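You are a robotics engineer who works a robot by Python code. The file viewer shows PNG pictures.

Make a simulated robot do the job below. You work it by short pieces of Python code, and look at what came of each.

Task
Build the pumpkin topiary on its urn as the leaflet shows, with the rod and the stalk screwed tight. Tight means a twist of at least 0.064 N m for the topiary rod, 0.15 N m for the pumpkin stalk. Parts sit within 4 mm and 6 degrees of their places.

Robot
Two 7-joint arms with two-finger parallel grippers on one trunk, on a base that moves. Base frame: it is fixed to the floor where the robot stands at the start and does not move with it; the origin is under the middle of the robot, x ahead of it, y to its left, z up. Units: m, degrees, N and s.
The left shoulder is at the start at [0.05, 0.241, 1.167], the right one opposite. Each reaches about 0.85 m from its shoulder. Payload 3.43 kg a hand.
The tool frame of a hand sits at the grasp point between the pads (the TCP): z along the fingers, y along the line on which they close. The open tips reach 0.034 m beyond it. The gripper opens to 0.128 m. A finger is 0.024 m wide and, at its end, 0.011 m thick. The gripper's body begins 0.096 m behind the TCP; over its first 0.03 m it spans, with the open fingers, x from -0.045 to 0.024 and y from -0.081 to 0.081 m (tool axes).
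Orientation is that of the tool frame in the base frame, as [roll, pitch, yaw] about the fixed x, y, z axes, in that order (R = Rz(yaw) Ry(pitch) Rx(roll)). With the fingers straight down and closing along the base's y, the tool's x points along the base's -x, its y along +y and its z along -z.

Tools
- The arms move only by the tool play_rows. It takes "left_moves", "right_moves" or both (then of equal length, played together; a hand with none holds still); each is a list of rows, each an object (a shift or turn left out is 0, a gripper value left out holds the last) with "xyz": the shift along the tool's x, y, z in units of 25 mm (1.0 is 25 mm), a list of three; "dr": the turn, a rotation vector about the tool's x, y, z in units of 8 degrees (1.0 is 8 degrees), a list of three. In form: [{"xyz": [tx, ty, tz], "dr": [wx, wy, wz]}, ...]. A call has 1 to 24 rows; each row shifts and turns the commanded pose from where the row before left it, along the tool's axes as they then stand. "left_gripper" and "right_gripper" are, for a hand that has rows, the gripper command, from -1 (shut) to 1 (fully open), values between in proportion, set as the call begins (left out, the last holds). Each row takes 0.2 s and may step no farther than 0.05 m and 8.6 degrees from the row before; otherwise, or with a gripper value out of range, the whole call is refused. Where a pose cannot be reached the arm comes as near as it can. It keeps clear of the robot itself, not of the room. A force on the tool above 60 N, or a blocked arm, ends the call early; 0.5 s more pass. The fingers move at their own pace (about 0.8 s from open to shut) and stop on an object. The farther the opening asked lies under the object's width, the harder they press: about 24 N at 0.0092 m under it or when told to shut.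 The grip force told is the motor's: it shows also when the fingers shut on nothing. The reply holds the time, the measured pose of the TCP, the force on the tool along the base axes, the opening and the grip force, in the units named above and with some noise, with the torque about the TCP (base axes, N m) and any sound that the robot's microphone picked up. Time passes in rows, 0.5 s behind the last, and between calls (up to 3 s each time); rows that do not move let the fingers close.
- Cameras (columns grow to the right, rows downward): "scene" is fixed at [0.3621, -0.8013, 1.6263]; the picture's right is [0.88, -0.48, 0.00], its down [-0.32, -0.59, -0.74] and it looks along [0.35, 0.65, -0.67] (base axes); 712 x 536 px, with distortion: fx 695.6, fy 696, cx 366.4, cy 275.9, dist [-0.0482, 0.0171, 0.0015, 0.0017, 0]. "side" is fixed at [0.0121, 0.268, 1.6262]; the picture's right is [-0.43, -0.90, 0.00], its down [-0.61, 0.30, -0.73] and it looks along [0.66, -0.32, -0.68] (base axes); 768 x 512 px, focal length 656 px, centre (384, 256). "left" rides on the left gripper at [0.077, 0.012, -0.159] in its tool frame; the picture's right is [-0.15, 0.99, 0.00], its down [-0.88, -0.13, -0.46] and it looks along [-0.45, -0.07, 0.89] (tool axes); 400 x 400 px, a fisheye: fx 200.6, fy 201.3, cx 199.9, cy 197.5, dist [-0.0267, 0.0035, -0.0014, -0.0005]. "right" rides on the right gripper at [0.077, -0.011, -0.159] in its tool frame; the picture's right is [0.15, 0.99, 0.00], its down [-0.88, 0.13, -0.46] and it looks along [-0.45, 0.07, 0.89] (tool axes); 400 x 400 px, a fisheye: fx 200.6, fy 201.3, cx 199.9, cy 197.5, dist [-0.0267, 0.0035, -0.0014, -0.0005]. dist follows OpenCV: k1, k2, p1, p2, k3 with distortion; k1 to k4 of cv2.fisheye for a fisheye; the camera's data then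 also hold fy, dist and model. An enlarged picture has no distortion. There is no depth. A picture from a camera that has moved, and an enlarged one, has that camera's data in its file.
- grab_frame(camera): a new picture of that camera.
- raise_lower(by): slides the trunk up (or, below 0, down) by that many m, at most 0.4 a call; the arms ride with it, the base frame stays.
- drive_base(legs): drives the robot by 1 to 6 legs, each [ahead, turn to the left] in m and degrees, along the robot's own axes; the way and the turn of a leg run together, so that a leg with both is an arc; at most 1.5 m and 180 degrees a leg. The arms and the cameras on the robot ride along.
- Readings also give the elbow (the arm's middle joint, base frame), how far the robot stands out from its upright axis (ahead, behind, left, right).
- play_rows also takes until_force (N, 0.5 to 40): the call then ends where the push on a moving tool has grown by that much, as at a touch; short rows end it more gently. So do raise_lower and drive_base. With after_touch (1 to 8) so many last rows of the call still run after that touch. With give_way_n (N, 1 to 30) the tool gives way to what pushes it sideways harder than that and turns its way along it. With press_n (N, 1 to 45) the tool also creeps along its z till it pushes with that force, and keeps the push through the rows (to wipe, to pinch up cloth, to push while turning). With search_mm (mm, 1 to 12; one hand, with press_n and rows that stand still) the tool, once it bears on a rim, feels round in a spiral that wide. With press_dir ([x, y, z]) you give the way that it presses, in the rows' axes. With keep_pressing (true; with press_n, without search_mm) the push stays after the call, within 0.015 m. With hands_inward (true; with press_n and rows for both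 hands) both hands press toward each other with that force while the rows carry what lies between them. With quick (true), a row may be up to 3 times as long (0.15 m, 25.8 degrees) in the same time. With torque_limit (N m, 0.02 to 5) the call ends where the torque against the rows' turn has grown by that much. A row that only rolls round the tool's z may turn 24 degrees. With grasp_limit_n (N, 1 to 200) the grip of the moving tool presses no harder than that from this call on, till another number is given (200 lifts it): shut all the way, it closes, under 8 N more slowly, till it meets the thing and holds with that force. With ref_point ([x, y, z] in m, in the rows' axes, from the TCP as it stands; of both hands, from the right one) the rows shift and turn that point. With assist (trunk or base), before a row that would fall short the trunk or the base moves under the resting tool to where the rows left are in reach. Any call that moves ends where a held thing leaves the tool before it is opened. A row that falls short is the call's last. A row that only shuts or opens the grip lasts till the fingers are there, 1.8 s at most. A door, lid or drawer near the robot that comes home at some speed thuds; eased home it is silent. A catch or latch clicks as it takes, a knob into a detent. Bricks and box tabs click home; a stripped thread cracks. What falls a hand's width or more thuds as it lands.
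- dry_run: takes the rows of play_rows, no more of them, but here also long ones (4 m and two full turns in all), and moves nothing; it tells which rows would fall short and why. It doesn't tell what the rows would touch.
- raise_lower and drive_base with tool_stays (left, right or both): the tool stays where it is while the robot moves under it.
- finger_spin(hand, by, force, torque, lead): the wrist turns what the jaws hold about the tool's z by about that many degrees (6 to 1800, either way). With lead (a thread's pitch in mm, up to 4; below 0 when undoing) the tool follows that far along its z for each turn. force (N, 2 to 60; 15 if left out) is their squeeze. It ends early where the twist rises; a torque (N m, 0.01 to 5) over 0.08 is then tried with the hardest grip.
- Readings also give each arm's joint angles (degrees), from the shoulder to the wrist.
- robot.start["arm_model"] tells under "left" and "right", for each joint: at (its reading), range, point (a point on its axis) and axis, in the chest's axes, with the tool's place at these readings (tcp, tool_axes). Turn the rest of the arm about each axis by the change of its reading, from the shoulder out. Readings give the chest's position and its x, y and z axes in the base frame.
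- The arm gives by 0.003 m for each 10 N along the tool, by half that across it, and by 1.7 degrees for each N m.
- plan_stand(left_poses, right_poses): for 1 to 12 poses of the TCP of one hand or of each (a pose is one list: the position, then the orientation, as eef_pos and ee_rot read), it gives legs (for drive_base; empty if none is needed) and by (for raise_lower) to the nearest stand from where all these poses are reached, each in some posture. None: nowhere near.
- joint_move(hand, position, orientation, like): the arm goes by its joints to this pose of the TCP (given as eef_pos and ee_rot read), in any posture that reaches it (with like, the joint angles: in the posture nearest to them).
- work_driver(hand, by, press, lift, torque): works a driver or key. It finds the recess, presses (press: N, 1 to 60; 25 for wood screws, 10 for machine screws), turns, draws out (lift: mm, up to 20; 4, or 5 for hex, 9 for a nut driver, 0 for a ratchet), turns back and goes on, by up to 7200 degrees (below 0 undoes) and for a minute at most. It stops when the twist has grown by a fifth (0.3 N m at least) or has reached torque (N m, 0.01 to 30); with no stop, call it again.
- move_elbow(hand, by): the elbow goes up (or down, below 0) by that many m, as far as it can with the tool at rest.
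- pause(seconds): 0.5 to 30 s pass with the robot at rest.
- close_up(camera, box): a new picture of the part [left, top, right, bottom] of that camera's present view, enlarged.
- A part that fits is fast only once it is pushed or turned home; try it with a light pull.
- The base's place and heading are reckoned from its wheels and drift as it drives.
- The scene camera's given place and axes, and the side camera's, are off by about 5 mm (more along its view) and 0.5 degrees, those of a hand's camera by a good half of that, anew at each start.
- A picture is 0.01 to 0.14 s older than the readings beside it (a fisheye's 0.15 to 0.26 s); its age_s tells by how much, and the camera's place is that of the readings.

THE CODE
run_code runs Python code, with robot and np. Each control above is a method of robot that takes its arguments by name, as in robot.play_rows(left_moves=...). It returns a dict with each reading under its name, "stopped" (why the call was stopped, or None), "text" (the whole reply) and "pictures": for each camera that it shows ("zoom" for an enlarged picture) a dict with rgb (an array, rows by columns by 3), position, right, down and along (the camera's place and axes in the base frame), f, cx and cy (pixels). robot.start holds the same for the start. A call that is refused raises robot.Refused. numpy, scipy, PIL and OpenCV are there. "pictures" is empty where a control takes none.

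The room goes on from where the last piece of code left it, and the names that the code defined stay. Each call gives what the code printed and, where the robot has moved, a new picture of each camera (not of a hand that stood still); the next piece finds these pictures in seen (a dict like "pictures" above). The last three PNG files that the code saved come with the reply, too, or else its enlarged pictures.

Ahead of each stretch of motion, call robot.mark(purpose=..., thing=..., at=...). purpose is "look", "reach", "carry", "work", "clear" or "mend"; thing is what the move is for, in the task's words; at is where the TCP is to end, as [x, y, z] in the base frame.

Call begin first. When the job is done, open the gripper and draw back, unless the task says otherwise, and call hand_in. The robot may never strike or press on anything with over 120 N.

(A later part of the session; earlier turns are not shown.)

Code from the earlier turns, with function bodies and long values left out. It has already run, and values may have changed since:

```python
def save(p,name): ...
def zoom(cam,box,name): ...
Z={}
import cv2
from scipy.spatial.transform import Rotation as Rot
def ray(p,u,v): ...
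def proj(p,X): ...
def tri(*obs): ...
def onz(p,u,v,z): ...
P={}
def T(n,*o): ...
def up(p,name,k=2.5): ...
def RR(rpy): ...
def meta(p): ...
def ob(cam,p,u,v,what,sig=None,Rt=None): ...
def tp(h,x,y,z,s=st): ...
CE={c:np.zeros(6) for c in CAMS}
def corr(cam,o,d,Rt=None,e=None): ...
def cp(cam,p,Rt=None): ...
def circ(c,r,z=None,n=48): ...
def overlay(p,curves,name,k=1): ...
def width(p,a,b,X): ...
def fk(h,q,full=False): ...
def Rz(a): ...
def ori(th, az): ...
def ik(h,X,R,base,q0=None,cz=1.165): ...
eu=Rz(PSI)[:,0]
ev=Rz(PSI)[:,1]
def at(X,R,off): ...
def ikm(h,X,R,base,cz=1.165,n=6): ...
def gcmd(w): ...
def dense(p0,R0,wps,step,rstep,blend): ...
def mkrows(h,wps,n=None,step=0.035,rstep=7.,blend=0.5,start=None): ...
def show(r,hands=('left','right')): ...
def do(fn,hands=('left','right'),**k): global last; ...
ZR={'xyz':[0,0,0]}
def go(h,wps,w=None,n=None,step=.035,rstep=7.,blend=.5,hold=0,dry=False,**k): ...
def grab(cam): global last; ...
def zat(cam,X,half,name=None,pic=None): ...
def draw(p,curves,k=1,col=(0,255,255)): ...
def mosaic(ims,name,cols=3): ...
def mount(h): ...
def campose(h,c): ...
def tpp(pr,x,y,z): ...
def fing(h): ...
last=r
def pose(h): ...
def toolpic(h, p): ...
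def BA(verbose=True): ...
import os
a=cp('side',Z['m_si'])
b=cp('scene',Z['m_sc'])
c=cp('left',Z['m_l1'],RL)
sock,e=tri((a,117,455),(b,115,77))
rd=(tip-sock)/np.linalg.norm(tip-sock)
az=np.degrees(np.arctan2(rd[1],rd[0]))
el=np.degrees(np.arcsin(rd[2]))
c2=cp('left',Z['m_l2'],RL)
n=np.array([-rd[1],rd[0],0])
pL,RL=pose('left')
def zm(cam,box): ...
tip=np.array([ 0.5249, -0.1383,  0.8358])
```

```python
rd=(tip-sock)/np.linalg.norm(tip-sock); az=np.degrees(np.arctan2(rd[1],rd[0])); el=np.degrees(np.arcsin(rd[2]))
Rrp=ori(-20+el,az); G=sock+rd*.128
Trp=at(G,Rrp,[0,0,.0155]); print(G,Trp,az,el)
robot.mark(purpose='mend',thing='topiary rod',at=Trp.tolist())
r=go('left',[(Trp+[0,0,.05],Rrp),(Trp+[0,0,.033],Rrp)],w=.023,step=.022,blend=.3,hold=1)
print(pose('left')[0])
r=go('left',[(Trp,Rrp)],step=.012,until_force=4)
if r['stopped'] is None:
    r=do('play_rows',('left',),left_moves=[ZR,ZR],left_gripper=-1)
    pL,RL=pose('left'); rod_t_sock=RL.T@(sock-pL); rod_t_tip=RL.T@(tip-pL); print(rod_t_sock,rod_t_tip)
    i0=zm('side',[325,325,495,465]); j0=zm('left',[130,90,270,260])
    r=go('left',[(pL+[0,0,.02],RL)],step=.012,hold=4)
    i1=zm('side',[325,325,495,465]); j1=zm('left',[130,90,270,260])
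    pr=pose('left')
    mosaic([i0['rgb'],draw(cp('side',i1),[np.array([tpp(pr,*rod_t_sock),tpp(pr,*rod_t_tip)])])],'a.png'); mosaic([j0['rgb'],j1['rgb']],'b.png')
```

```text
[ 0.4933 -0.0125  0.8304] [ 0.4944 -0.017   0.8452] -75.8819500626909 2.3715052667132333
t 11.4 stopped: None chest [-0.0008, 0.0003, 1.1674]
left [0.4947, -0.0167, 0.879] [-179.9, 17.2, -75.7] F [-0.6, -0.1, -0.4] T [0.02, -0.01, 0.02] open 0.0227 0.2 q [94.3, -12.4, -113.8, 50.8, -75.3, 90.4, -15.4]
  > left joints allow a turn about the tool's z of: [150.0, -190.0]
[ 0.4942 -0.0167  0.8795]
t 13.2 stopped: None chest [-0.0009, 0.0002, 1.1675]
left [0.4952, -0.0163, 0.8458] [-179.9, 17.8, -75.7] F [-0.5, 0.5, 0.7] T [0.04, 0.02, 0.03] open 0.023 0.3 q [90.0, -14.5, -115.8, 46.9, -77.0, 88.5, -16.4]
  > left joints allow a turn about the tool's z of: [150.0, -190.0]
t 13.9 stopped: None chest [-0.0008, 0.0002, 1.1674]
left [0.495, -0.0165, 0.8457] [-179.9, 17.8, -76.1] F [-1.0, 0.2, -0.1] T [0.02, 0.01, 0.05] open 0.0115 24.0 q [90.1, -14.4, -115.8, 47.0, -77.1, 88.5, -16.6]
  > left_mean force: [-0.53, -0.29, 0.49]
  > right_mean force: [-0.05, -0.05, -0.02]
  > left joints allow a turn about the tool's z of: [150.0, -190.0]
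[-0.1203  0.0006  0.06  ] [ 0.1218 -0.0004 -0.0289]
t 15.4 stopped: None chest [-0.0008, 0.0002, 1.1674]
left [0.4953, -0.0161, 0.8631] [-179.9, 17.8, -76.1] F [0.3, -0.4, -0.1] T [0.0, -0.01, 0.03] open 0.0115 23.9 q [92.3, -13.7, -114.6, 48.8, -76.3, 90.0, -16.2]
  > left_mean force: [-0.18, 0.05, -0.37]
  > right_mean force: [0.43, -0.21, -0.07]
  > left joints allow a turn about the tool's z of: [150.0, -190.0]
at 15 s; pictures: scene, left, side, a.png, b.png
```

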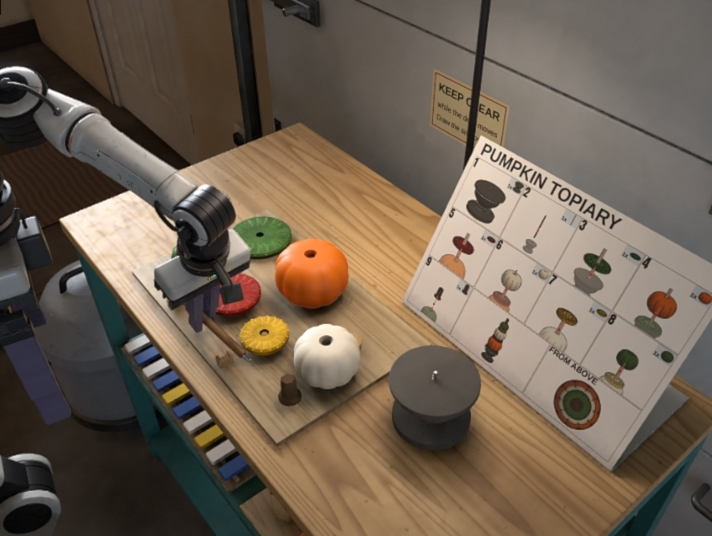

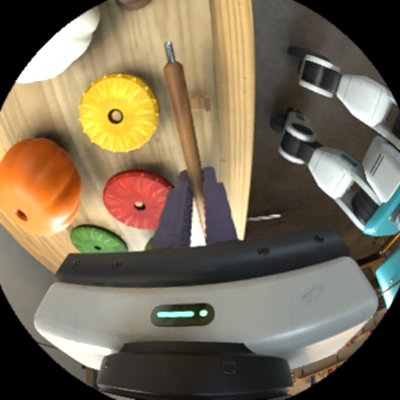

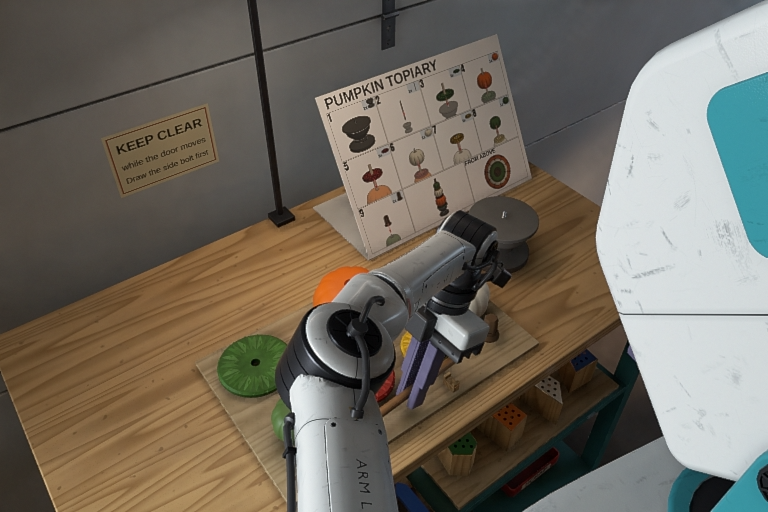

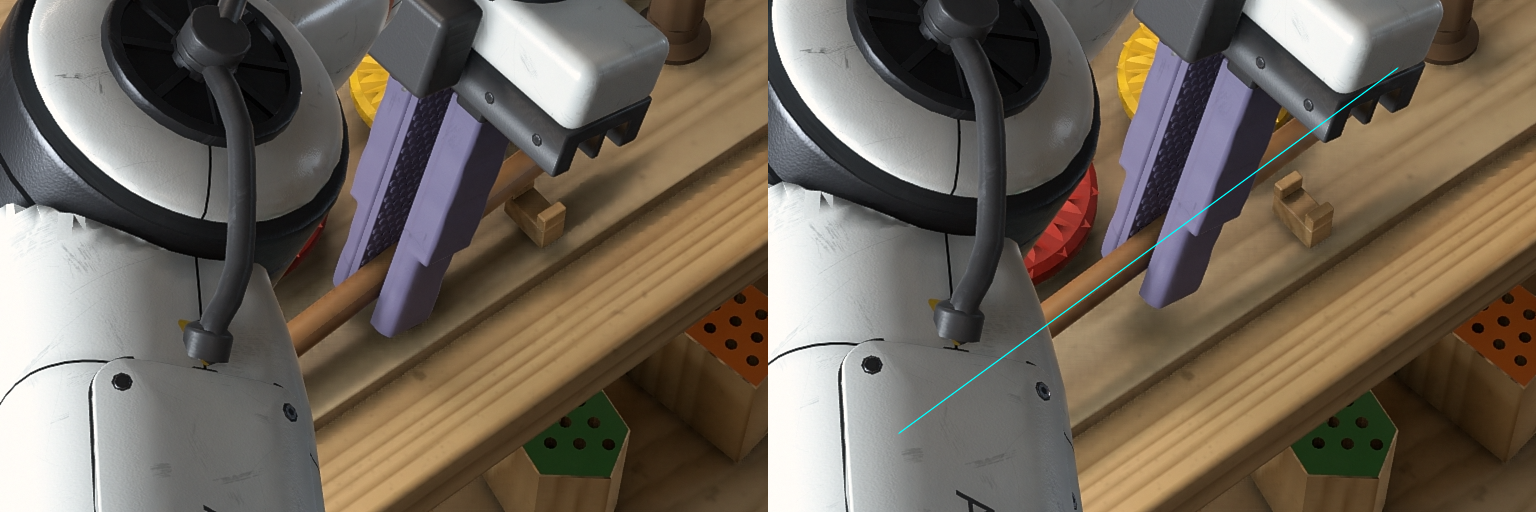

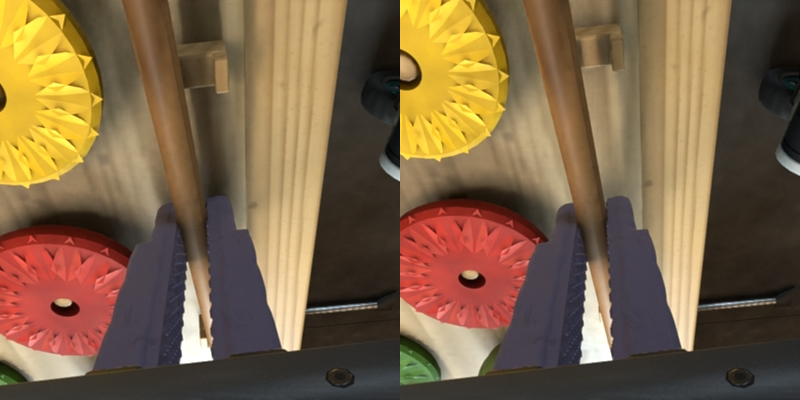

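```python
robot.mark(purpose='carry',thing='topiary rod',at=[0.72,-0.302,1.03])
pL,RL=pose('left')
k0=zm('left',[130,20,230,120])
r=go('left',[(np.array([.49,-0.06,1.11]),ori(70,-56))],n=22,hold=2)
k1=zm('left',[130,20,230,120]); j2=zm('left',[130,90,270,260])
mosaic([k0['rgb'],k1['rgb'],j1['rgb'],j2['rgb']],'b.png',4)
```

```text
t 20.3 stopped: None chest [-0.0008, 0.0001, 1.167]
left [0.4908, -0.062, 1.1105] [179.7, -69.9, -55.5] F [-0.7, -0.3, 0.6] T [0.0, -0.01, 0.01] open 0.0115 24.1 q [93.6, 38.1, -88.9, 120.2, -134.9, 33.6, 53.5]
  > left_mean force: [-0.42, -0.03, -0.34]
  > right_mean force: [-0.16, -0.42, -0.45]
  > left joints allow a turn about the tool's z of: [270.0, -190.0]
at 20 s; pictures: scene, left, side, b.png
```

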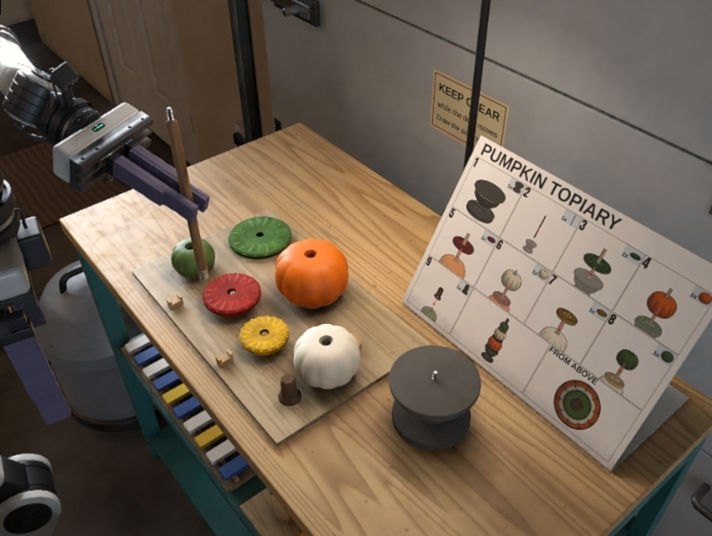

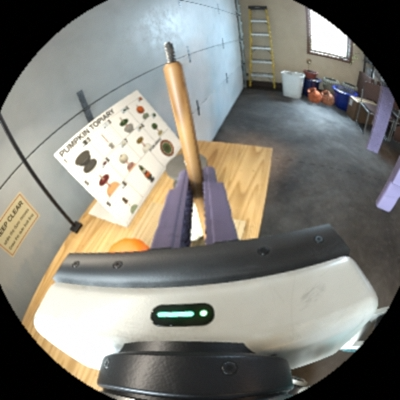

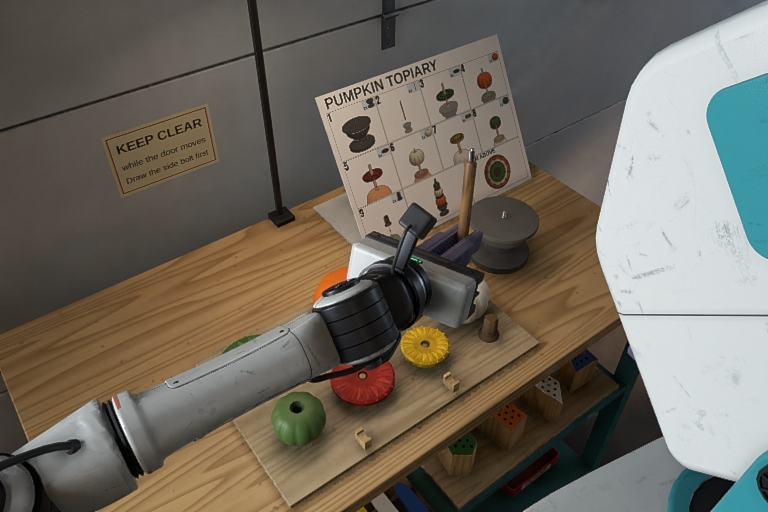

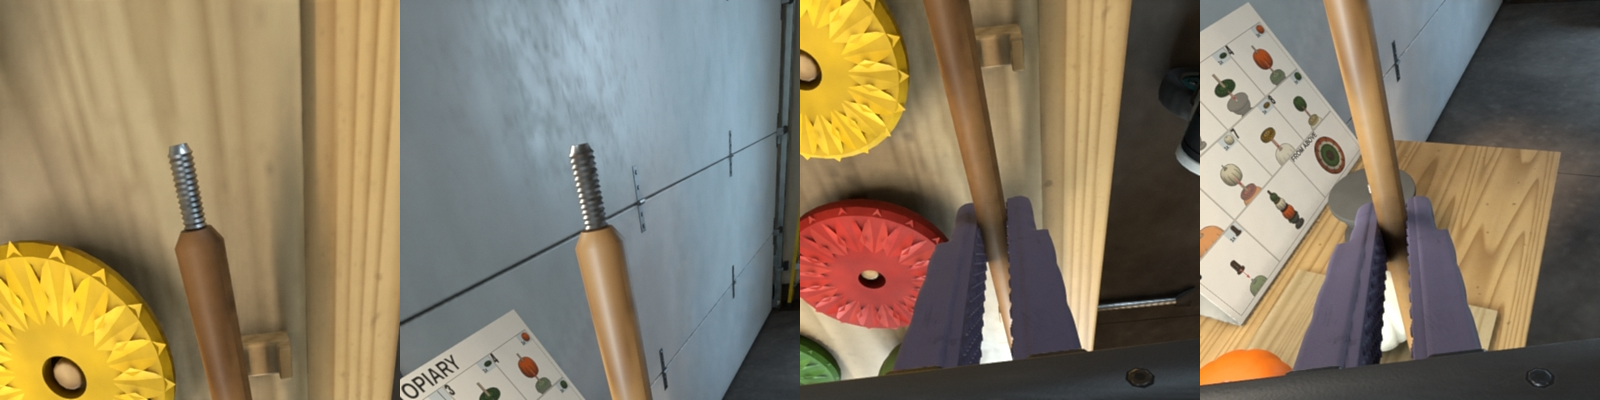

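```python
pr=pose('left'); tipw=tpp(pr,*rod_t_tip); sockw=tpp(pr,*rod_t_sock); print(tipw,sockw)
Z['t1']=zat('scene',tipw,45);Z['t2']=zat('side',tipw,43);Z['t3']=zat('scene',sockw,45)
ims=[]
for k,cam,X in(('t1','scene',tipw),('t2','side',tipw),('t3','scene',sockw)):
    q=cp(cam,Z[k]); print(proj(q,X)); ims.append(draw(q,[tipw,circ(sockw,.006)])[130:400,230:530])
mosaic([cv2.resize(i,None,fx=1.5,fy=1.5,interpolation=cv2.INTER_CUBIC) for i in ims],'a.png')
print(proj(cp('left',k1,pr[1]),tipw))
z=zat('left',tipw-[0,0,.008],18); up(z,'b.png',1.5); print(z['f'],np.linalg.norm(z['position']-tipw))
```

```text
[ 0.4997 -0.0738  1.2351] [ 0.4987 -0.0751  0.9772]
[379.1593 239.3243]
[388.9848 261.0842]
[378.247  246.4671]
[178.8935 149.9951]
1088.9 0.13807769267792225
at 20 s; pictures: a.png, b.png
```

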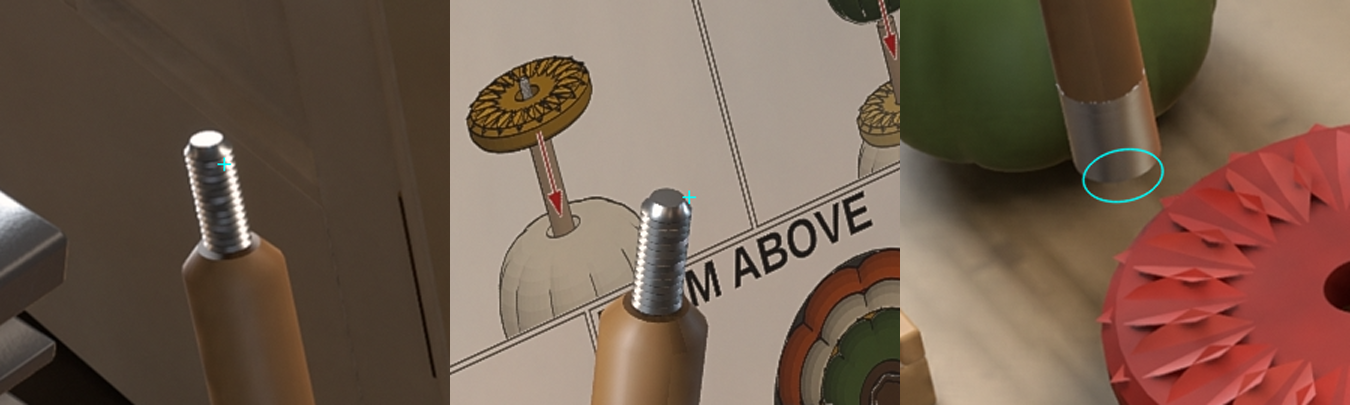

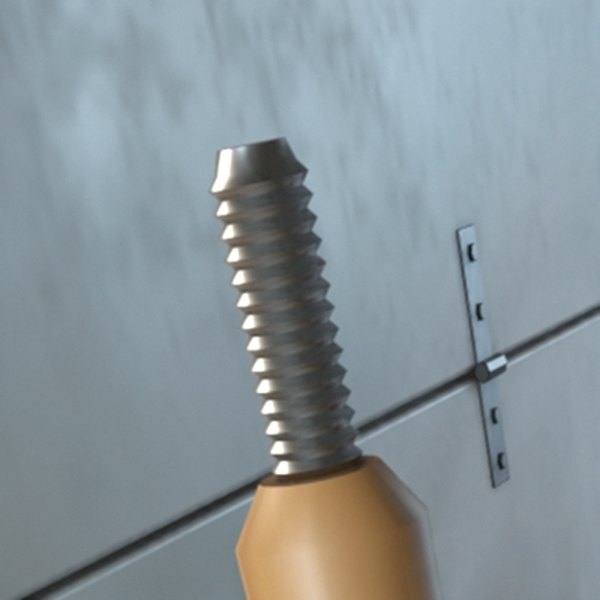

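```python
P['tipA']=tipw.copy()
ob('scene',Z['t1'],367.3,222,'tipA');ob('side',Z['t2'],374.7,261.3,'tipA');ob('left',z,167.3,96.7,'tipA',.002,pr[1])
RLm=campose('left',Z['m_l1'])[1]
ob('left',Z['m_l1'],76.5,314.5,'yel',.0015,RLm);ob('left',Z['m_l2'],81.5,332.5,'red',.0015,RLm)
BA()
tipw=P['tipA']; o,d=ray(cp('scene',Z['t3']),374,234.7)
for Lr in(.256,.257,.258):
    s_=onz(cp('scene',Z['t3']),374,234.7,tipw[2]-Lr); print(Lr,s_,pr[1].T@(s_-pr[0]))
print(pr[1].T@(tipw-pr[0]))
def sim(legs,x=-.0006,y=0.,h=-.2):
    for a,t in legs:
        for i in range(100):
            x+=a/100*np.cos(np.radians(h+t/200));y+=a/100*np.sin(np.radians(h+t/200));h+=t/100
        print(round(x,3),round(y,3),round(h,1),'u,v',round(x*eu[0]+y*eu[1],3),round(x*ev[0]+y*ev[1],3))
sim([[.03,-54],[.23,0],[.03,65]])
print(last['stands out'])
```

```text
scene [-0.001   0.0002 -0.0046] [-0.1285 -0.0958  0.4208]
side [-0.0007 -0.0015 -0.0025] [-0.2753 -0.019   0.295 ]
left [ 0.      0.0025 -0.0007] [ 0.2378 -0.0895  0.2665]
right [-0.0013 -0.0008  0.0001] [ 0.0508 -0.0718  0.0311]
boardB [ 0.513  -0.2522  0.807 ] [0.0017 0.0015 0.0027]
boardC [0.4276 0.2013 0.8054] [0.001  0.0015 0.0021]
boardD [ 0.8005 -0.1984  0.8069] [0.0015 0.0013 0.0018]
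gp [0.5288 0.1487 0.8618] [0.0009 0.0008 0.0013]
gw [0.66   0.1719 0.8205] [0.0009 0.001  0.0012]
orange [ 0.6877 -0.0004  0.8925] [0.001  0.0008 0.0011]
red [0.5587 0.0373 0.8334] [0.0006 0.0007 0.0011]
rod_sh [ 0.5083 -0.1131  0.8258] [0.0007 0.0008 0.0012]
rod_sock [0.4604 0.1248 0.8259] [0.0006 0.0008 0.0011]
rod_tip [ 0.5097 -0.1272  0.8261] [0.0008 0.0008 0.0012]
stalk [ 0.5638 -0.1878  0.8482] [0.0009 0.001  0.0013]
stud_base [ 0.7292 -0.3134  0.8868] [0.0014 0.0013 0.0017]
stud_top [ 0.7293 -0.3126  0.9005] [0.0013 0.0013 0.0016]
tipA [ 0.4981 -0.0705  1.2368] [0.0008 0.001  0.0008]
white [ 0.6339 -0.1704  0.8759] [0.001  0.001  0.0013]
yel [ 0.5726 -0.0747  0.8326] [0.0007 0.0007 0.0012]
[0.5 0.7 0.1 0.2 0.5 0.4 1.8 1.6 1.5 0.4 0.6 0.4 0.8 0.5 0.  0.  0.2 0.2 1.1 0.8 1.2 0.6 0.7 0.6 0.2 0.2 0.1 0.2 1.1 0.6 0.7 2.5 0.2 3.  0.8 0.5 0.7
 0.8 1.8 0.2 2.6 1.3 3.1 1.2 2.  2.6 0.3 0.7 0.6 1.4 0.9 1.5 1.  2.3 0.2 0.3 0.3 0.3 0.6 0.4]
[[ 0.0003 -0.0002 -0.     -0.0001 -0.0001 -0.    ]
 [-0.0005  0.0009  0.0001  0.0001  0.0002  0.001 ]
 [ 0.0008  0.0007  0.0005 -0.0001 -0.      0.0001]
 [ 0.0005 -0.      0.0001 -0.     -0.0002  0.0001]
 [ 0.0001  0.0015 -0.0009 -0.0005  0.0002  0.0014]
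 [-0.0007 -0.0004  0.0011  0.0009  0.0001 -0.003 ]]
0.256 [ 0.4981 -0.0748  0.9808] [-0.1171  0.001   0.0583]
0.257 [ 0.4983 -0.0737  0.9798] [-0.1183  0.0002  0.0578]
0.258 [ 0.4985 -0.0726  0.9788] [-0.1195 -0.0006  0.0574]
[ 0.1222 -0.001  -0.0329]
0.025 -0.013 -54.2 u,v 0.022 -0.018
0.16 -0.2 -54.2 u,v 0.12 -0.226
0.186 -0.21 10.8 u,v 0.144 -0.241
[0.525, 0.28, 0.474, 0.535]
at 20 s; pictures: none, as the robot has not moved
```

```python
rod_t_tip=np.array([0.1222,-0.0005,-0.0329]); rod_t_sock=np.array([-0.1186,0,0.0577])
r=do('drive_base',legs=[[.03,-54],[.23,0],[.03,65]])
print(r['robot x, y, heading'],r['right_elbow'],r['left_elbow'])
```

```text
t 27.4 stopped: None chest [0.1874, -0.2082, 1.1678]
left [0.681, -0.1727, 1.1107] [179.7, -69.9, -44.2] F [0.4, 0.3, -0.9] T [0.02, 0.01, -0.02] open 0.0115 23.7 q [94.1, 38.1, -89.6, 120.2, -135.2, 33.3, 54.1]
right [0.5166, -0.3828, 1.1084] [180.0, 0.0, -168.7] F [0.5, 0.1, -1.0] T [0.0, 0.0, -0.02] open 0.1281 0.1 q [-8.3, 131.8, 37.0, 129.5, -43.3, 80.4, -127.4]
[0.1874, -0.2081, 11.4] [0.3733, -0.6448, 1.3811] [0.4036, 0.2595, 1.185]
at 27 s; pictures: scene, right, left, side
```

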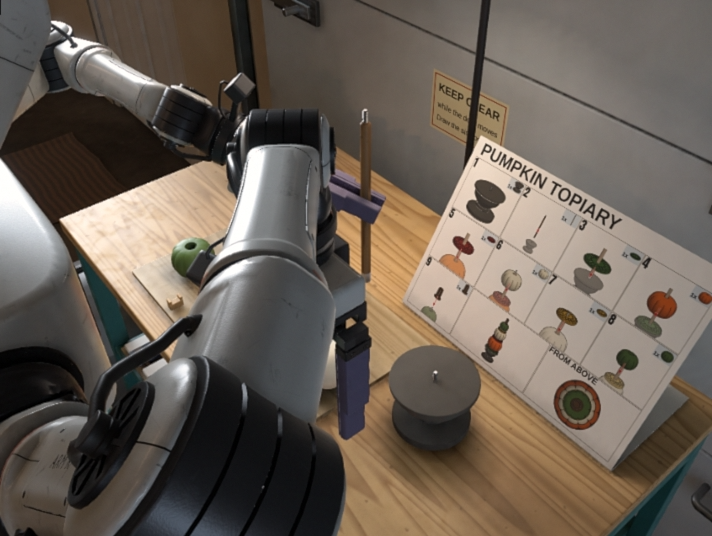

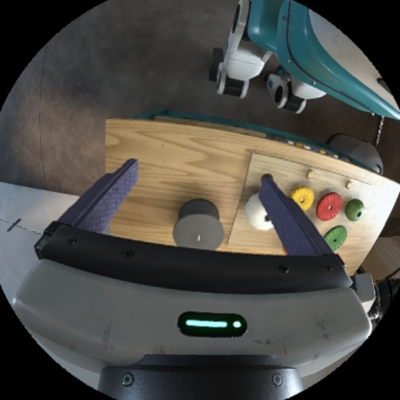

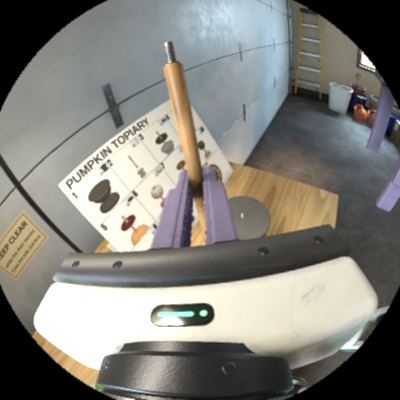

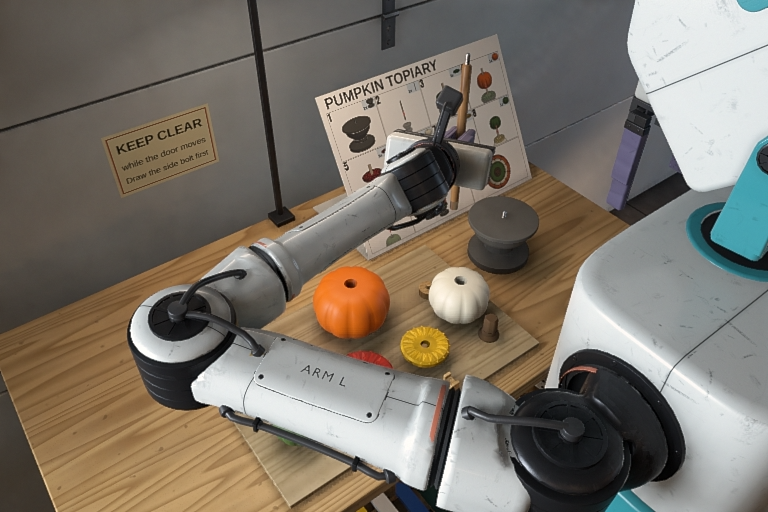

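```python
last=robot.pause(seconds=0.5)
pr=pose('left');prr=pose('right'); tipw=tpp(pr,*rod_t_tip); sockw=tpp(pr,*rod_t_sock); print(tipw,sockw)
def crop(p,X,half=100,k=2):
    # a crop round X, enlarged k times, with its own camera data
    u,v=proj(p,X); H,W=p['rgb'].shape[:2]
    x0=int(np.clip(u-half,0,W-2*half));y0=int(np.clip(v-half,0,H-2*half))
    q=dict(p); q['rgb']=cv2.resize(np.ascontiguousarray(p['rgb'][y0:y0+2*half,x0:x0+2*half]),None,fx=k,fy=k,interpolation=cv2.INTER_CUBIC)
    q['f']=p['f']*k;q['cx']=(p['cx']-x0+.5)*k-.5;q['cy']=(p['cy']-y0+.5)*k-.5
    return q
def view(cam,X,half=100,k=2,hz=None):
    return crop(zat(cam,X,hz or (43 if cam in('scene','side') else 25)),X,half,k)
V={}
ims=[]
for n,cam,X in[('a','scene',tipw),('b','side',tipw),('c','scene',sockw),('d','side',sockw),('e','left',P['stud_top']),('f','right',P['stud_top']),('g','right',P['yel']),('h','right',P['red']),('i','right',P['gw']),('j','right',P['gp']),('k','right',P['boardB']),('l','left',tipw)]:
    V[n]=view(cam,X); q=cp(cam,V[n],{'left':pr[1],'right':prr[1]}.get(cam)); print(n,proj(q,X))
    ims.append(draw(q,[X]+([circ(sockw,.006)] if n in'cd' else [])))
mosaic(ims,'a.png',4)
```

```text
[ 0.6892 -0.1793  1.2366] [ 0.6901 -0.1816  0.9794]
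a [258.0546 143.017 ]
b [211.5619 206.8493]
c [242.3416 156.8375]
d [201.5148 209.6877]
e [199.6526 193.5435]
f [211.9541 191.8546]
g [211.0457 193.1997]
h [210.3575 195.6457]
i [208.6088 197.9151]
j [208.9559 197.6236]
k [213.3709 190.1326]
l [173.3353 210.3775]
at 28 s; pictures: scene, side, a.png
```

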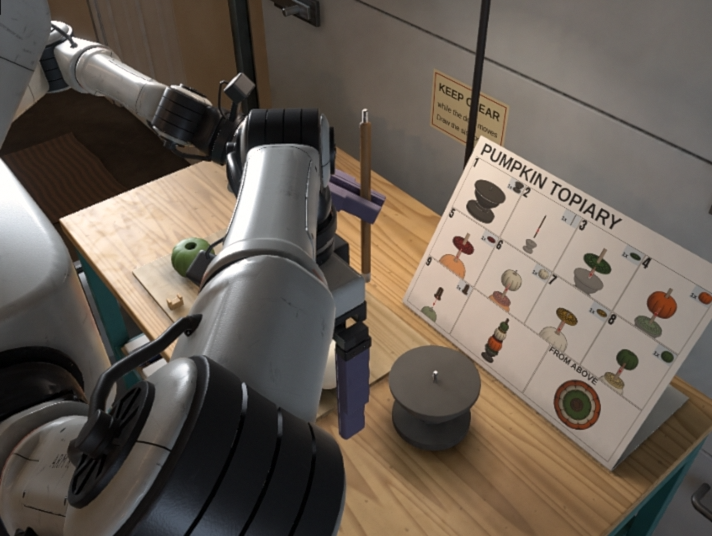

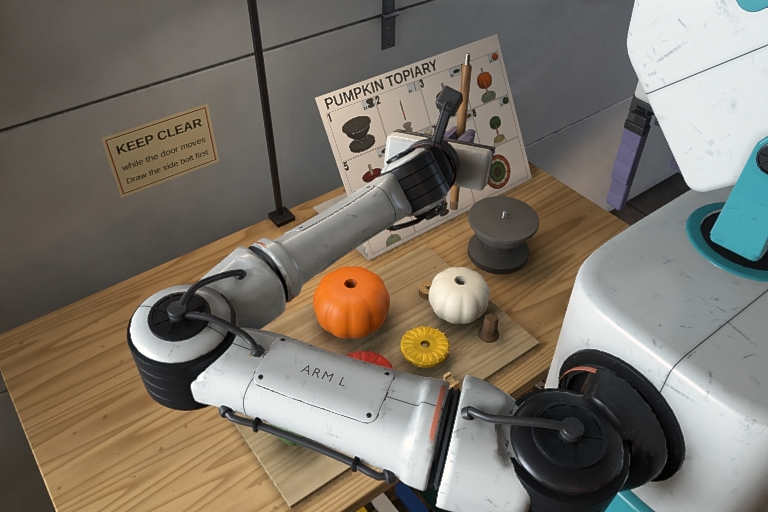

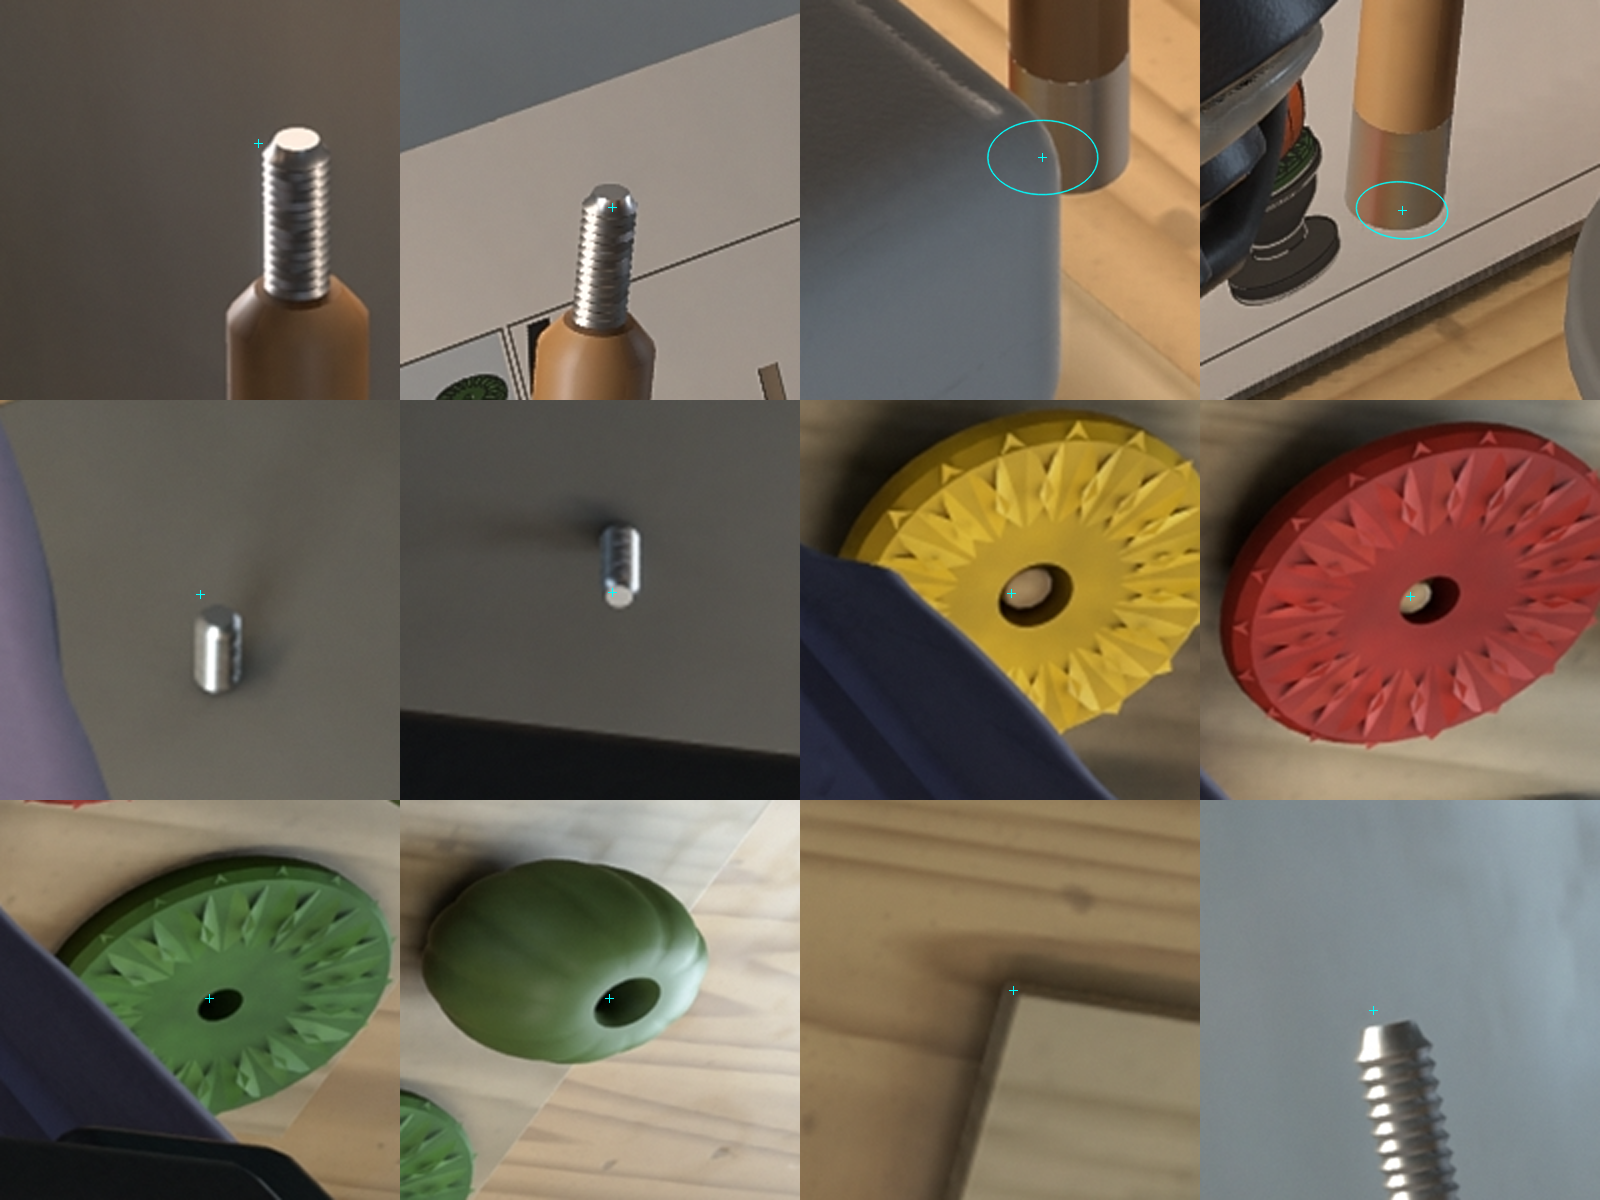

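```python
tw,e=tri((cp('scene',V['a']),297,139),(cp('side',V['b']),211,191));print(tw,e,tw-tipw)
sw,e=tri((cp('scene',V['c']),272,156),(cp('side',V['d']),195,200));print(sw,e,sw-sockw)
hobs=[(cp('left',V['e'],pr[1]),218,216,'stud_top'),(cp('right',V['f'],prr[1]),219,197,'stud_top'),(cp('right',V['g'],prr[1]),235,195,'yel'),(cp('right',V['h'],prr[1]),229,200,'red'),(cp('right',V['i'],prr[1]),220,205,'gw'),(cp('right',V['j'],prr[1]),227,202,'gp'),(cp('right',V['k'],prr[1]),218,193,'boardB')]
for q,u,v,n in hobs: print(n,onz(q,u,v,P[n][2])-P[n])
print(tri(hobs[0][:3],hobs[1][:3]))
```

```text
[ 0.6922 -0.181   1.237 ] [0.0001, 0.0001] [ 0.003  -0.0017  0.0003]
[ 0.6932 -0.1824  0.9787] [0.0001, 0.0001] [ 0.0031 -0.0008 -0.0007]
stud_top [-0.0043  0.0018  0.    ]
stud_top [ 0.0006  0.0014 -0.    ]
yel [-0.0013  0.005   0.    ]
red [-0.0006  0.0057  0.    ]
gw [0.0013 0.0062 0.    ]
gp [-0.0007  0.0075  0.    ]
boardB [ 0.0001  0.001  -0.    ]
(array([ 0.7264, -0.3112,  0.9019]), [0.002, 0.002])
at 28 s; pictures: none, as the robot has not moved
```

```python
D=np.array([-0.0032,0.0012,0])
PW={k:v.copy() for k,v in P.items()}
for k in P: P[k]=P[k]+D
for c in('scene','side'): CE[c]=CE[c]+np.r_[D,0,0,0]
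tw+=D;sw+=D
rod_t_tip=pr[1].T@(tw-pr[0]); rod_t_sock=pr[1].T@(sw-pr[0]); print(rod_t_tip,rod_t_sock)
def align(a,b):
    a=a/np.linalg.norm(a);b=np.array(b,float)/np.linalg.norm(b);c=np.cross(a,b);n=np.linalg.norm(c)
    return np.eye(3) if n<1e-9 else Rot.from_rotvec(c/n*np.arctan2(n,a@b)).as_matrix()
Rpl=align(tw-sw,[0,0,1])@pr[1]
stud=P['stud_top'].copy(); stud[:2]=(P['stud_top'][:2]*2+P['stud_base'][:2])/3
Tpl=stud-Rpl@rod_t_sock; print(stud,Tpl)
robot.mark(purpose='carry',thing='topiary rod',at=Tpl.tolist())
r=go('left',[(Tpl+[0,0,.035],Rpl),(Tpl+[0,0,.009],Rpl)],step=.022,hold=2)
pr=pose('left');prr=pose('right'); tipw=tpp(pr,*rod_t_tip); sockw=tpp(pr,*rod_t_sock); print(tipw,sockw)
def CP(cam,p): return cp(cam,p,campose(cam,p)[1] if cam in('left','right') else None)
ims=[]
for n,cam,X in[('a','scene',sockw),('b','side',sockw),('c','right',sockw),('d','scene',tipw),('e','side',tipw)]:
    V[n]=CP(cam,view(cam,X,84,3)); q=V[n]; print(n,proj(q,X),proj(q,stud))
    ims.append(draw(q,[X,stud,circ(sockw,.006)]))
mosaic(ims,'a.png',3)
```

```text
[ 0.1226 -0.     -0.0328] [-0.1194 -0.0002  0.0576]
[ 0.726  -0.3117  0.9005] [ 0.7173 -0.3032  1.0325]
t 30.2 stopped: None chest [0.1875, -0.2081, 1.1676]
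left [0.7175, -0.3048, 1.0409] [179.6, -69.7, -44.1] F [0.4, -0.8, 0.1] T [0.01, 0.02, -0.01] open 0.0115 23.6 q [81.4, 12.0, -89.2, 101.7, -154.0, 39.1, 61.7]
  > left_mean force: [0.07, -0.27, -0.62]
  > right_mean force: [0.31, 0.18, 0.0]
  > left joints allow a turn about the tool's z of: [260.0, -180.0]
[ 0.7259 -0.3123  1.168 ] [ 0.7264 -0.3131  0.9096]
a [356.1666 196.7337] [331.5844 267.821 ]
b [250.4997 255.1541] [227.9275 334.08  ]
c [270.4704 239.2642] [285.6492 182.4509]
d [392.5183 176.1289] [  68.1044 3172.4308]
e [259.7182 252.3083] [-165.0725 2774.88  ]
at 30 s; pictures: scene, left, side, a.png
```

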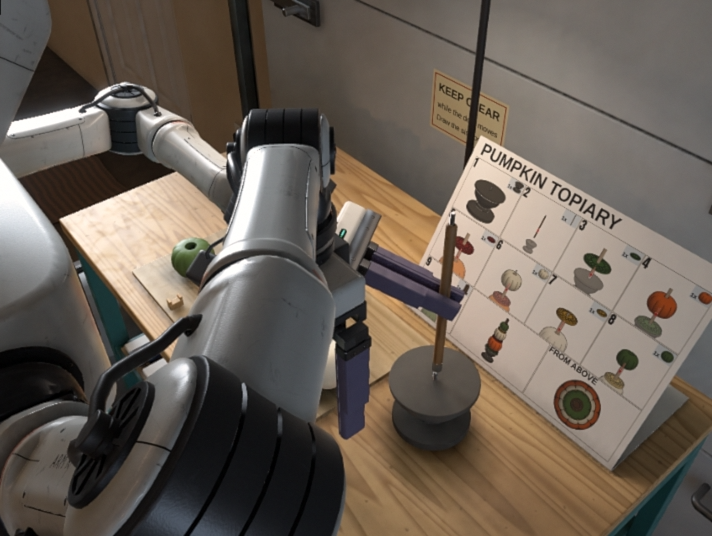

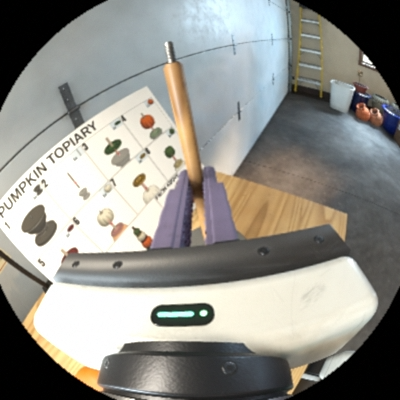

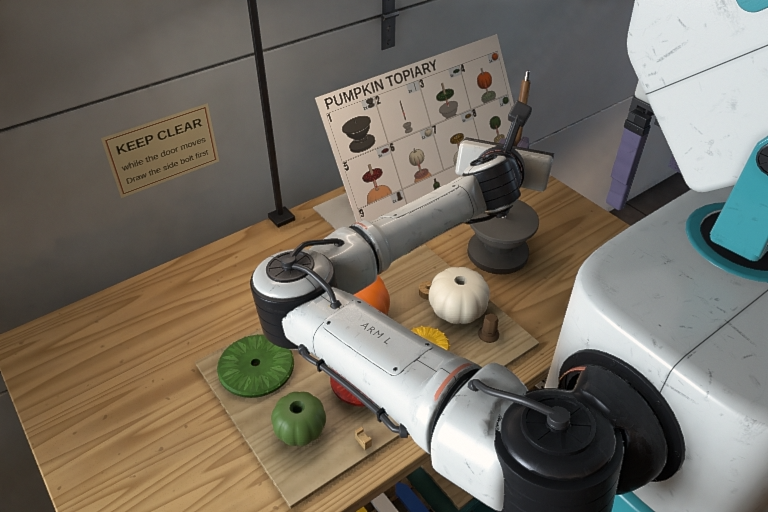

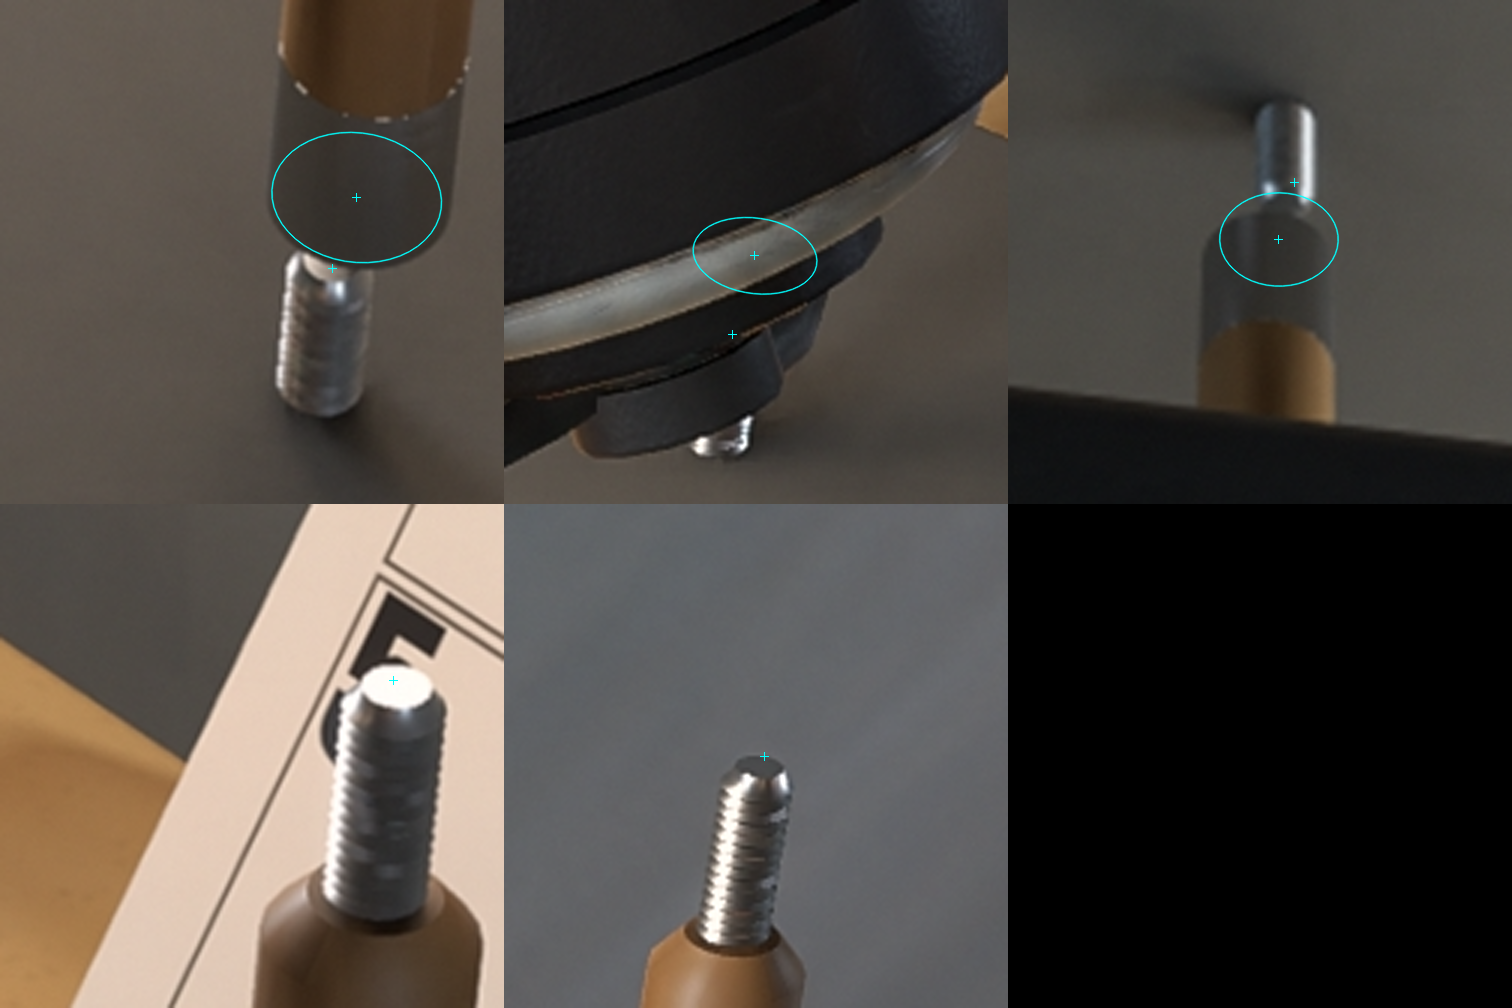

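```python
s_,e=tri((V['a'],359,199),(V['c'],259,259)); t_,e2=tri((V['a'],329,265),(V['c'],277,197)); print(s_,e,t_,e2,s_-t_)
tt,e=tri((V['d'],396,182),(V['e'],256,264));print(tt,e)
pR,RRr=pose('right')
for azr in(191,101,281):
    print(azr); go('right',[(np.array([.62,-.36,1.23]),ori(0,(191+azr)/2)),(np.array([.726,-.3117,1.215]),ori(0,azr)),(np.array([.726,-.3117,1.135]),ori(0,azr))],dry=True)
base=[0.1874,-0.2081,11.4]
for azr in(191,101,11,-45):
    print(azr,ikm('right',[.726,-.3117,1.215],ori(0,azr),base))
```

```text
[ 0.7257 -0.3147  0.9128] [0.0009, 0.0009] [ 0.7249 -0.3131  0.9039] [0.0006, 0.0006] [ 0.0008 -0.0016  0.0089]
[ 0.7262 -0.3121  1.1671] [0.0002, 0.0002]
191
12 right hand would fall short: row 9 (row 9: joint 2, 6 at its end (1 is at the shoulder); short by 0.027 m and 0.0 degrees; another posture of the arm reaches the last pose; with assist the robot looks for a place from which the rows are in reach)
101
17 right hand would fall short: row 13, 14 (row 13: joint 2, 6 at its end (1 is at the shoulder); short by 0.015 m and 5.0 degrees; another posture of the arm reaches the last pose; with assist the robot looks for a place from which the rows are in reach)
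281
17 right hand would fall short: row 8, 9, 10, 11, 12, 13, 14 (row 8: joint 6, 7 at its end (1 is at the shoulder); short by 0.006 m and 2.0 degrees; another posture of the arm reaches the last pose; with assist the robot looks for a place from which the rows are in reach)
191 (array([ 130.9272,   26.2989, -107.4924,   63.191 ,  -58.1472,  108.0134, -143.2676]), np.float64(0.001945552575504653), np.float64(6.986573844182601), array([ 0.5237, -0.5089,  1.3482]))
101 (array([ 132.9733,   25.6435, -111.6319,   63.1923,  -55.2819,  106.3284,  -54.4216]), np.float64(0.0014443501014987149), np.float64(8.67157945136232), array([ 0.5183, -0.5071,  1.3557]))
11 (array([ 132.9889,   25.6312, -111.6704,   63.1824,  -55.2562,  106.3139,   35.5631]), np.float64(0.0014408457842976779), np.float64(8.686128683448004), array([ 0.5183, -0.5071,  1.3558]))
-45 (array([ 133.2157,   25.5487, -112.1373,   63.1787,  -54.9319,  106.1273,   91.4233]), np.float64(0.001399757106500012), np.float64(8.872654747282695), array([ 0.5177, -0.5068,  1.3566]))
at 30 s; pictures: scene, side
```

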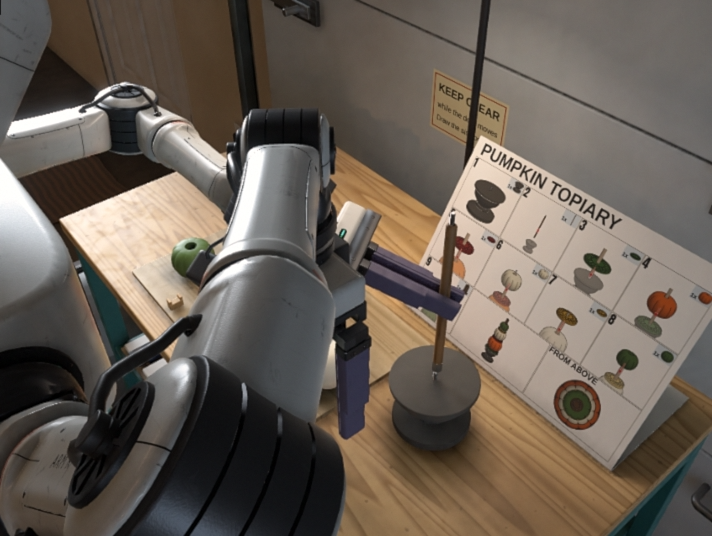

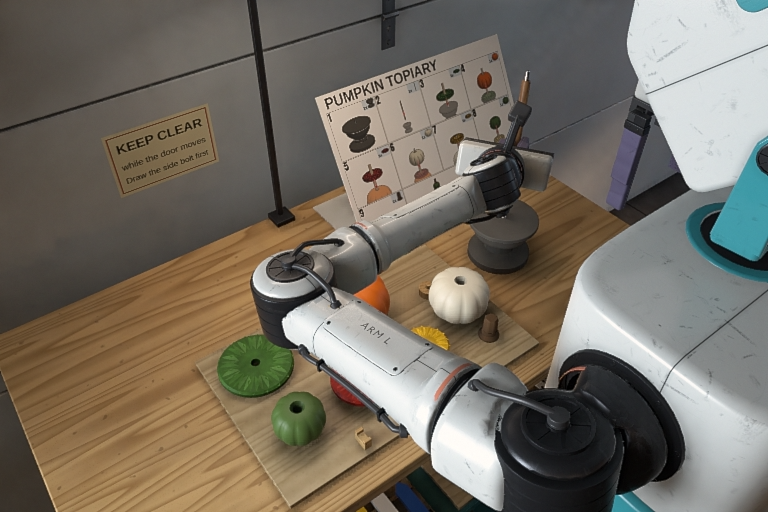

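```python
def w_(x,cz=1.1676): return Rz(base[2])@x+[base[0],base[1],cz]
q0=np.array(last['right_joint angles'])
for X in([.62,-.40,1.17],[.64,-.36,1.21],[.66,-.34,1.22]):
    q1,e,m,el=ik('right',X,ori(0,185),base,[125,50,-105,90,-55,95,-120]); print(X,np.round(q1),e,m,el)
    for t in np.linspace(0,1,9):
        x,R,pts=fk('right',q0+(q1-q0)*t,True); print('  ',w_(x),(Rz(base[2])@R)[:,2],w_(pts[3]))
```

```text
[0.62, -0.4, 1.17] [ 135.   54. -103.  102.  -59.  108. -123.] 0.0011894709074776236 7.0933906983582204 [ 0.471  -0.6403  1.3038]
   [ 0.517  -0.3816  1.1077] [ 0.001   0.0017 -1.    ] [ 0.3738 -0.6441  1.3787]
   [ 0.5397 -0.4329  1.1331] [ 0.0702  0.1407 -0.9876] [ 0.3252 -0.6907  1.3385]
   [ 0.5505 -0.4672  1.1391] [ 0.1016  0.2986 -0.949 ] [ 0.3041 -0.7229  1.2816]
   [ 0.5606 -0.4765  1.1323] [ 0.0852  0.4404 -0.8938] [ 0.3137 -0.7385  1.2248]
   [ 0.5733 -0.4624  1.124 ] [ 0.0227  0.5269 -0.8496] [ 0.3489 -0.7379  1.1846]
   [ 0.5861 -0.4345  1.122 ] [-0.0585  0.5276 -0.8475] [ 0.3976 -0.7237  1.1725]
   [ 0.5971 -0.4067  1.1281] [-0.1105  0.4304 -0.8958] [ 0.4438 -0.6998  1.1929]
   [ 0.6079 -0.3922  1.1433] [-0.0917  0.2452 -0.9651] [ 0.472  -0.6707  1.2412]
   [ 0.62   -0.4     1.1726] [ 0.  0. -1.] [ 0.471  -0.6403  1.3064]
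[0.64, -0.36, 1.21] [ 138.   43. -105.   90.  -55.  108. -125.] 0.0013485628685387622 6.6289493582971915 [ 0.4843 -0.5946  1.3405]
   [ 0.517  -0.3816  1.1077] [ 0.001   0.0017 -1.    ] [ 0.3738 -0.6441  1.3787]
   [ 0.5451 -0.432   1.1384] [ 0.0733  0.1814 -0.9807] [ 0.3262 -0.6946  1.3322]
   [ 0.5608 -0.4653  1.1471] [ 0.1038  0.3726 -0.9222] [ 0.3105 -0.7271  1.2688]
   [ 0.5762 -0.4707  1.142 ] [ 0.0742  0.5331 -0.8428] [ 0.3293 -0.7391  1.209 ]
   [ 0.5936 -0.4487  1.1369] [-0.0125  0.62   -0.7845] [ 0.3749 -0.7316  1.1717]
   [ 0.6086 -0.4109  1.1398] [-0.1164  0.6042 -0.7883] [ 0.4312 -0.7082  1.1694]
   [ 0.6192 -0.3741  1.1516] [-0.1731  0.4804 -0.8598] [ 0.4786 -0.674   1.2039]
   [ 0.629  -0.3539  1.1732] [-0.1328  0.2672 -0.9544] [ 0.4999 -0.6347  1.2671]
   [ 0.64   -0.36    1.2126] [ 0.  0. -1.] [ 0.4843 -0.5946  1.3431]
[0.66, -0.34, 1.22] [ 137.   37. -106.   83.  -55.  108. -128.] 0.0014396214522808975 6.859409519845784 [ 0.4938 -0.5677  1.3516]
   [ 0.517  -0.3816  1.1077] [ 0.001   0.0017 -1.    ] [ 0.3738 -0.6441  1.3787]
   [ 0.5492 -0.4322  1.1405] [ 0.0752  0.2012 -0.9767] [ 0.3274 -0.6965  1.329 ]
   [ 0.5686 -0.4665  1.1494] [ 0.1054  0.4067 -0.9075] [ 0.3146 -0.7288  1.2625]
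   [ 0.588  -0.4707  1.1433] [ 0.0692  0.5739 -0.816 ] [ 0.3379 -0.7387  1.2011]
   [ 0.6089 -0.4447  1.1374] [-0.0294  0.6596 -0.7511] [ 0.3881 -0.7273  1.1649]
   [ 0.6261 -0.401   1.1406] [-0.1446  0.6363 -0.7578] [ 0.4477 -0.6986  1.1662]
   [ 0.6376 -0.3588  1.1536] [-0.2046  0.5015 -0.8406] [ 0.4957 -0.6587  1.2061]
   [ 0.6481 -0.3351  1.1776] [-0.1547  0.2768 -0.9484] [ 0.5144 -0.6134  1.2747]
   [ 0.66   -0.34    1.2226] [ 0.  0. -1.] [ 0.4938 -0.5677  1.3542]
at 30 s; pictures: none, as the robot has not moved
```

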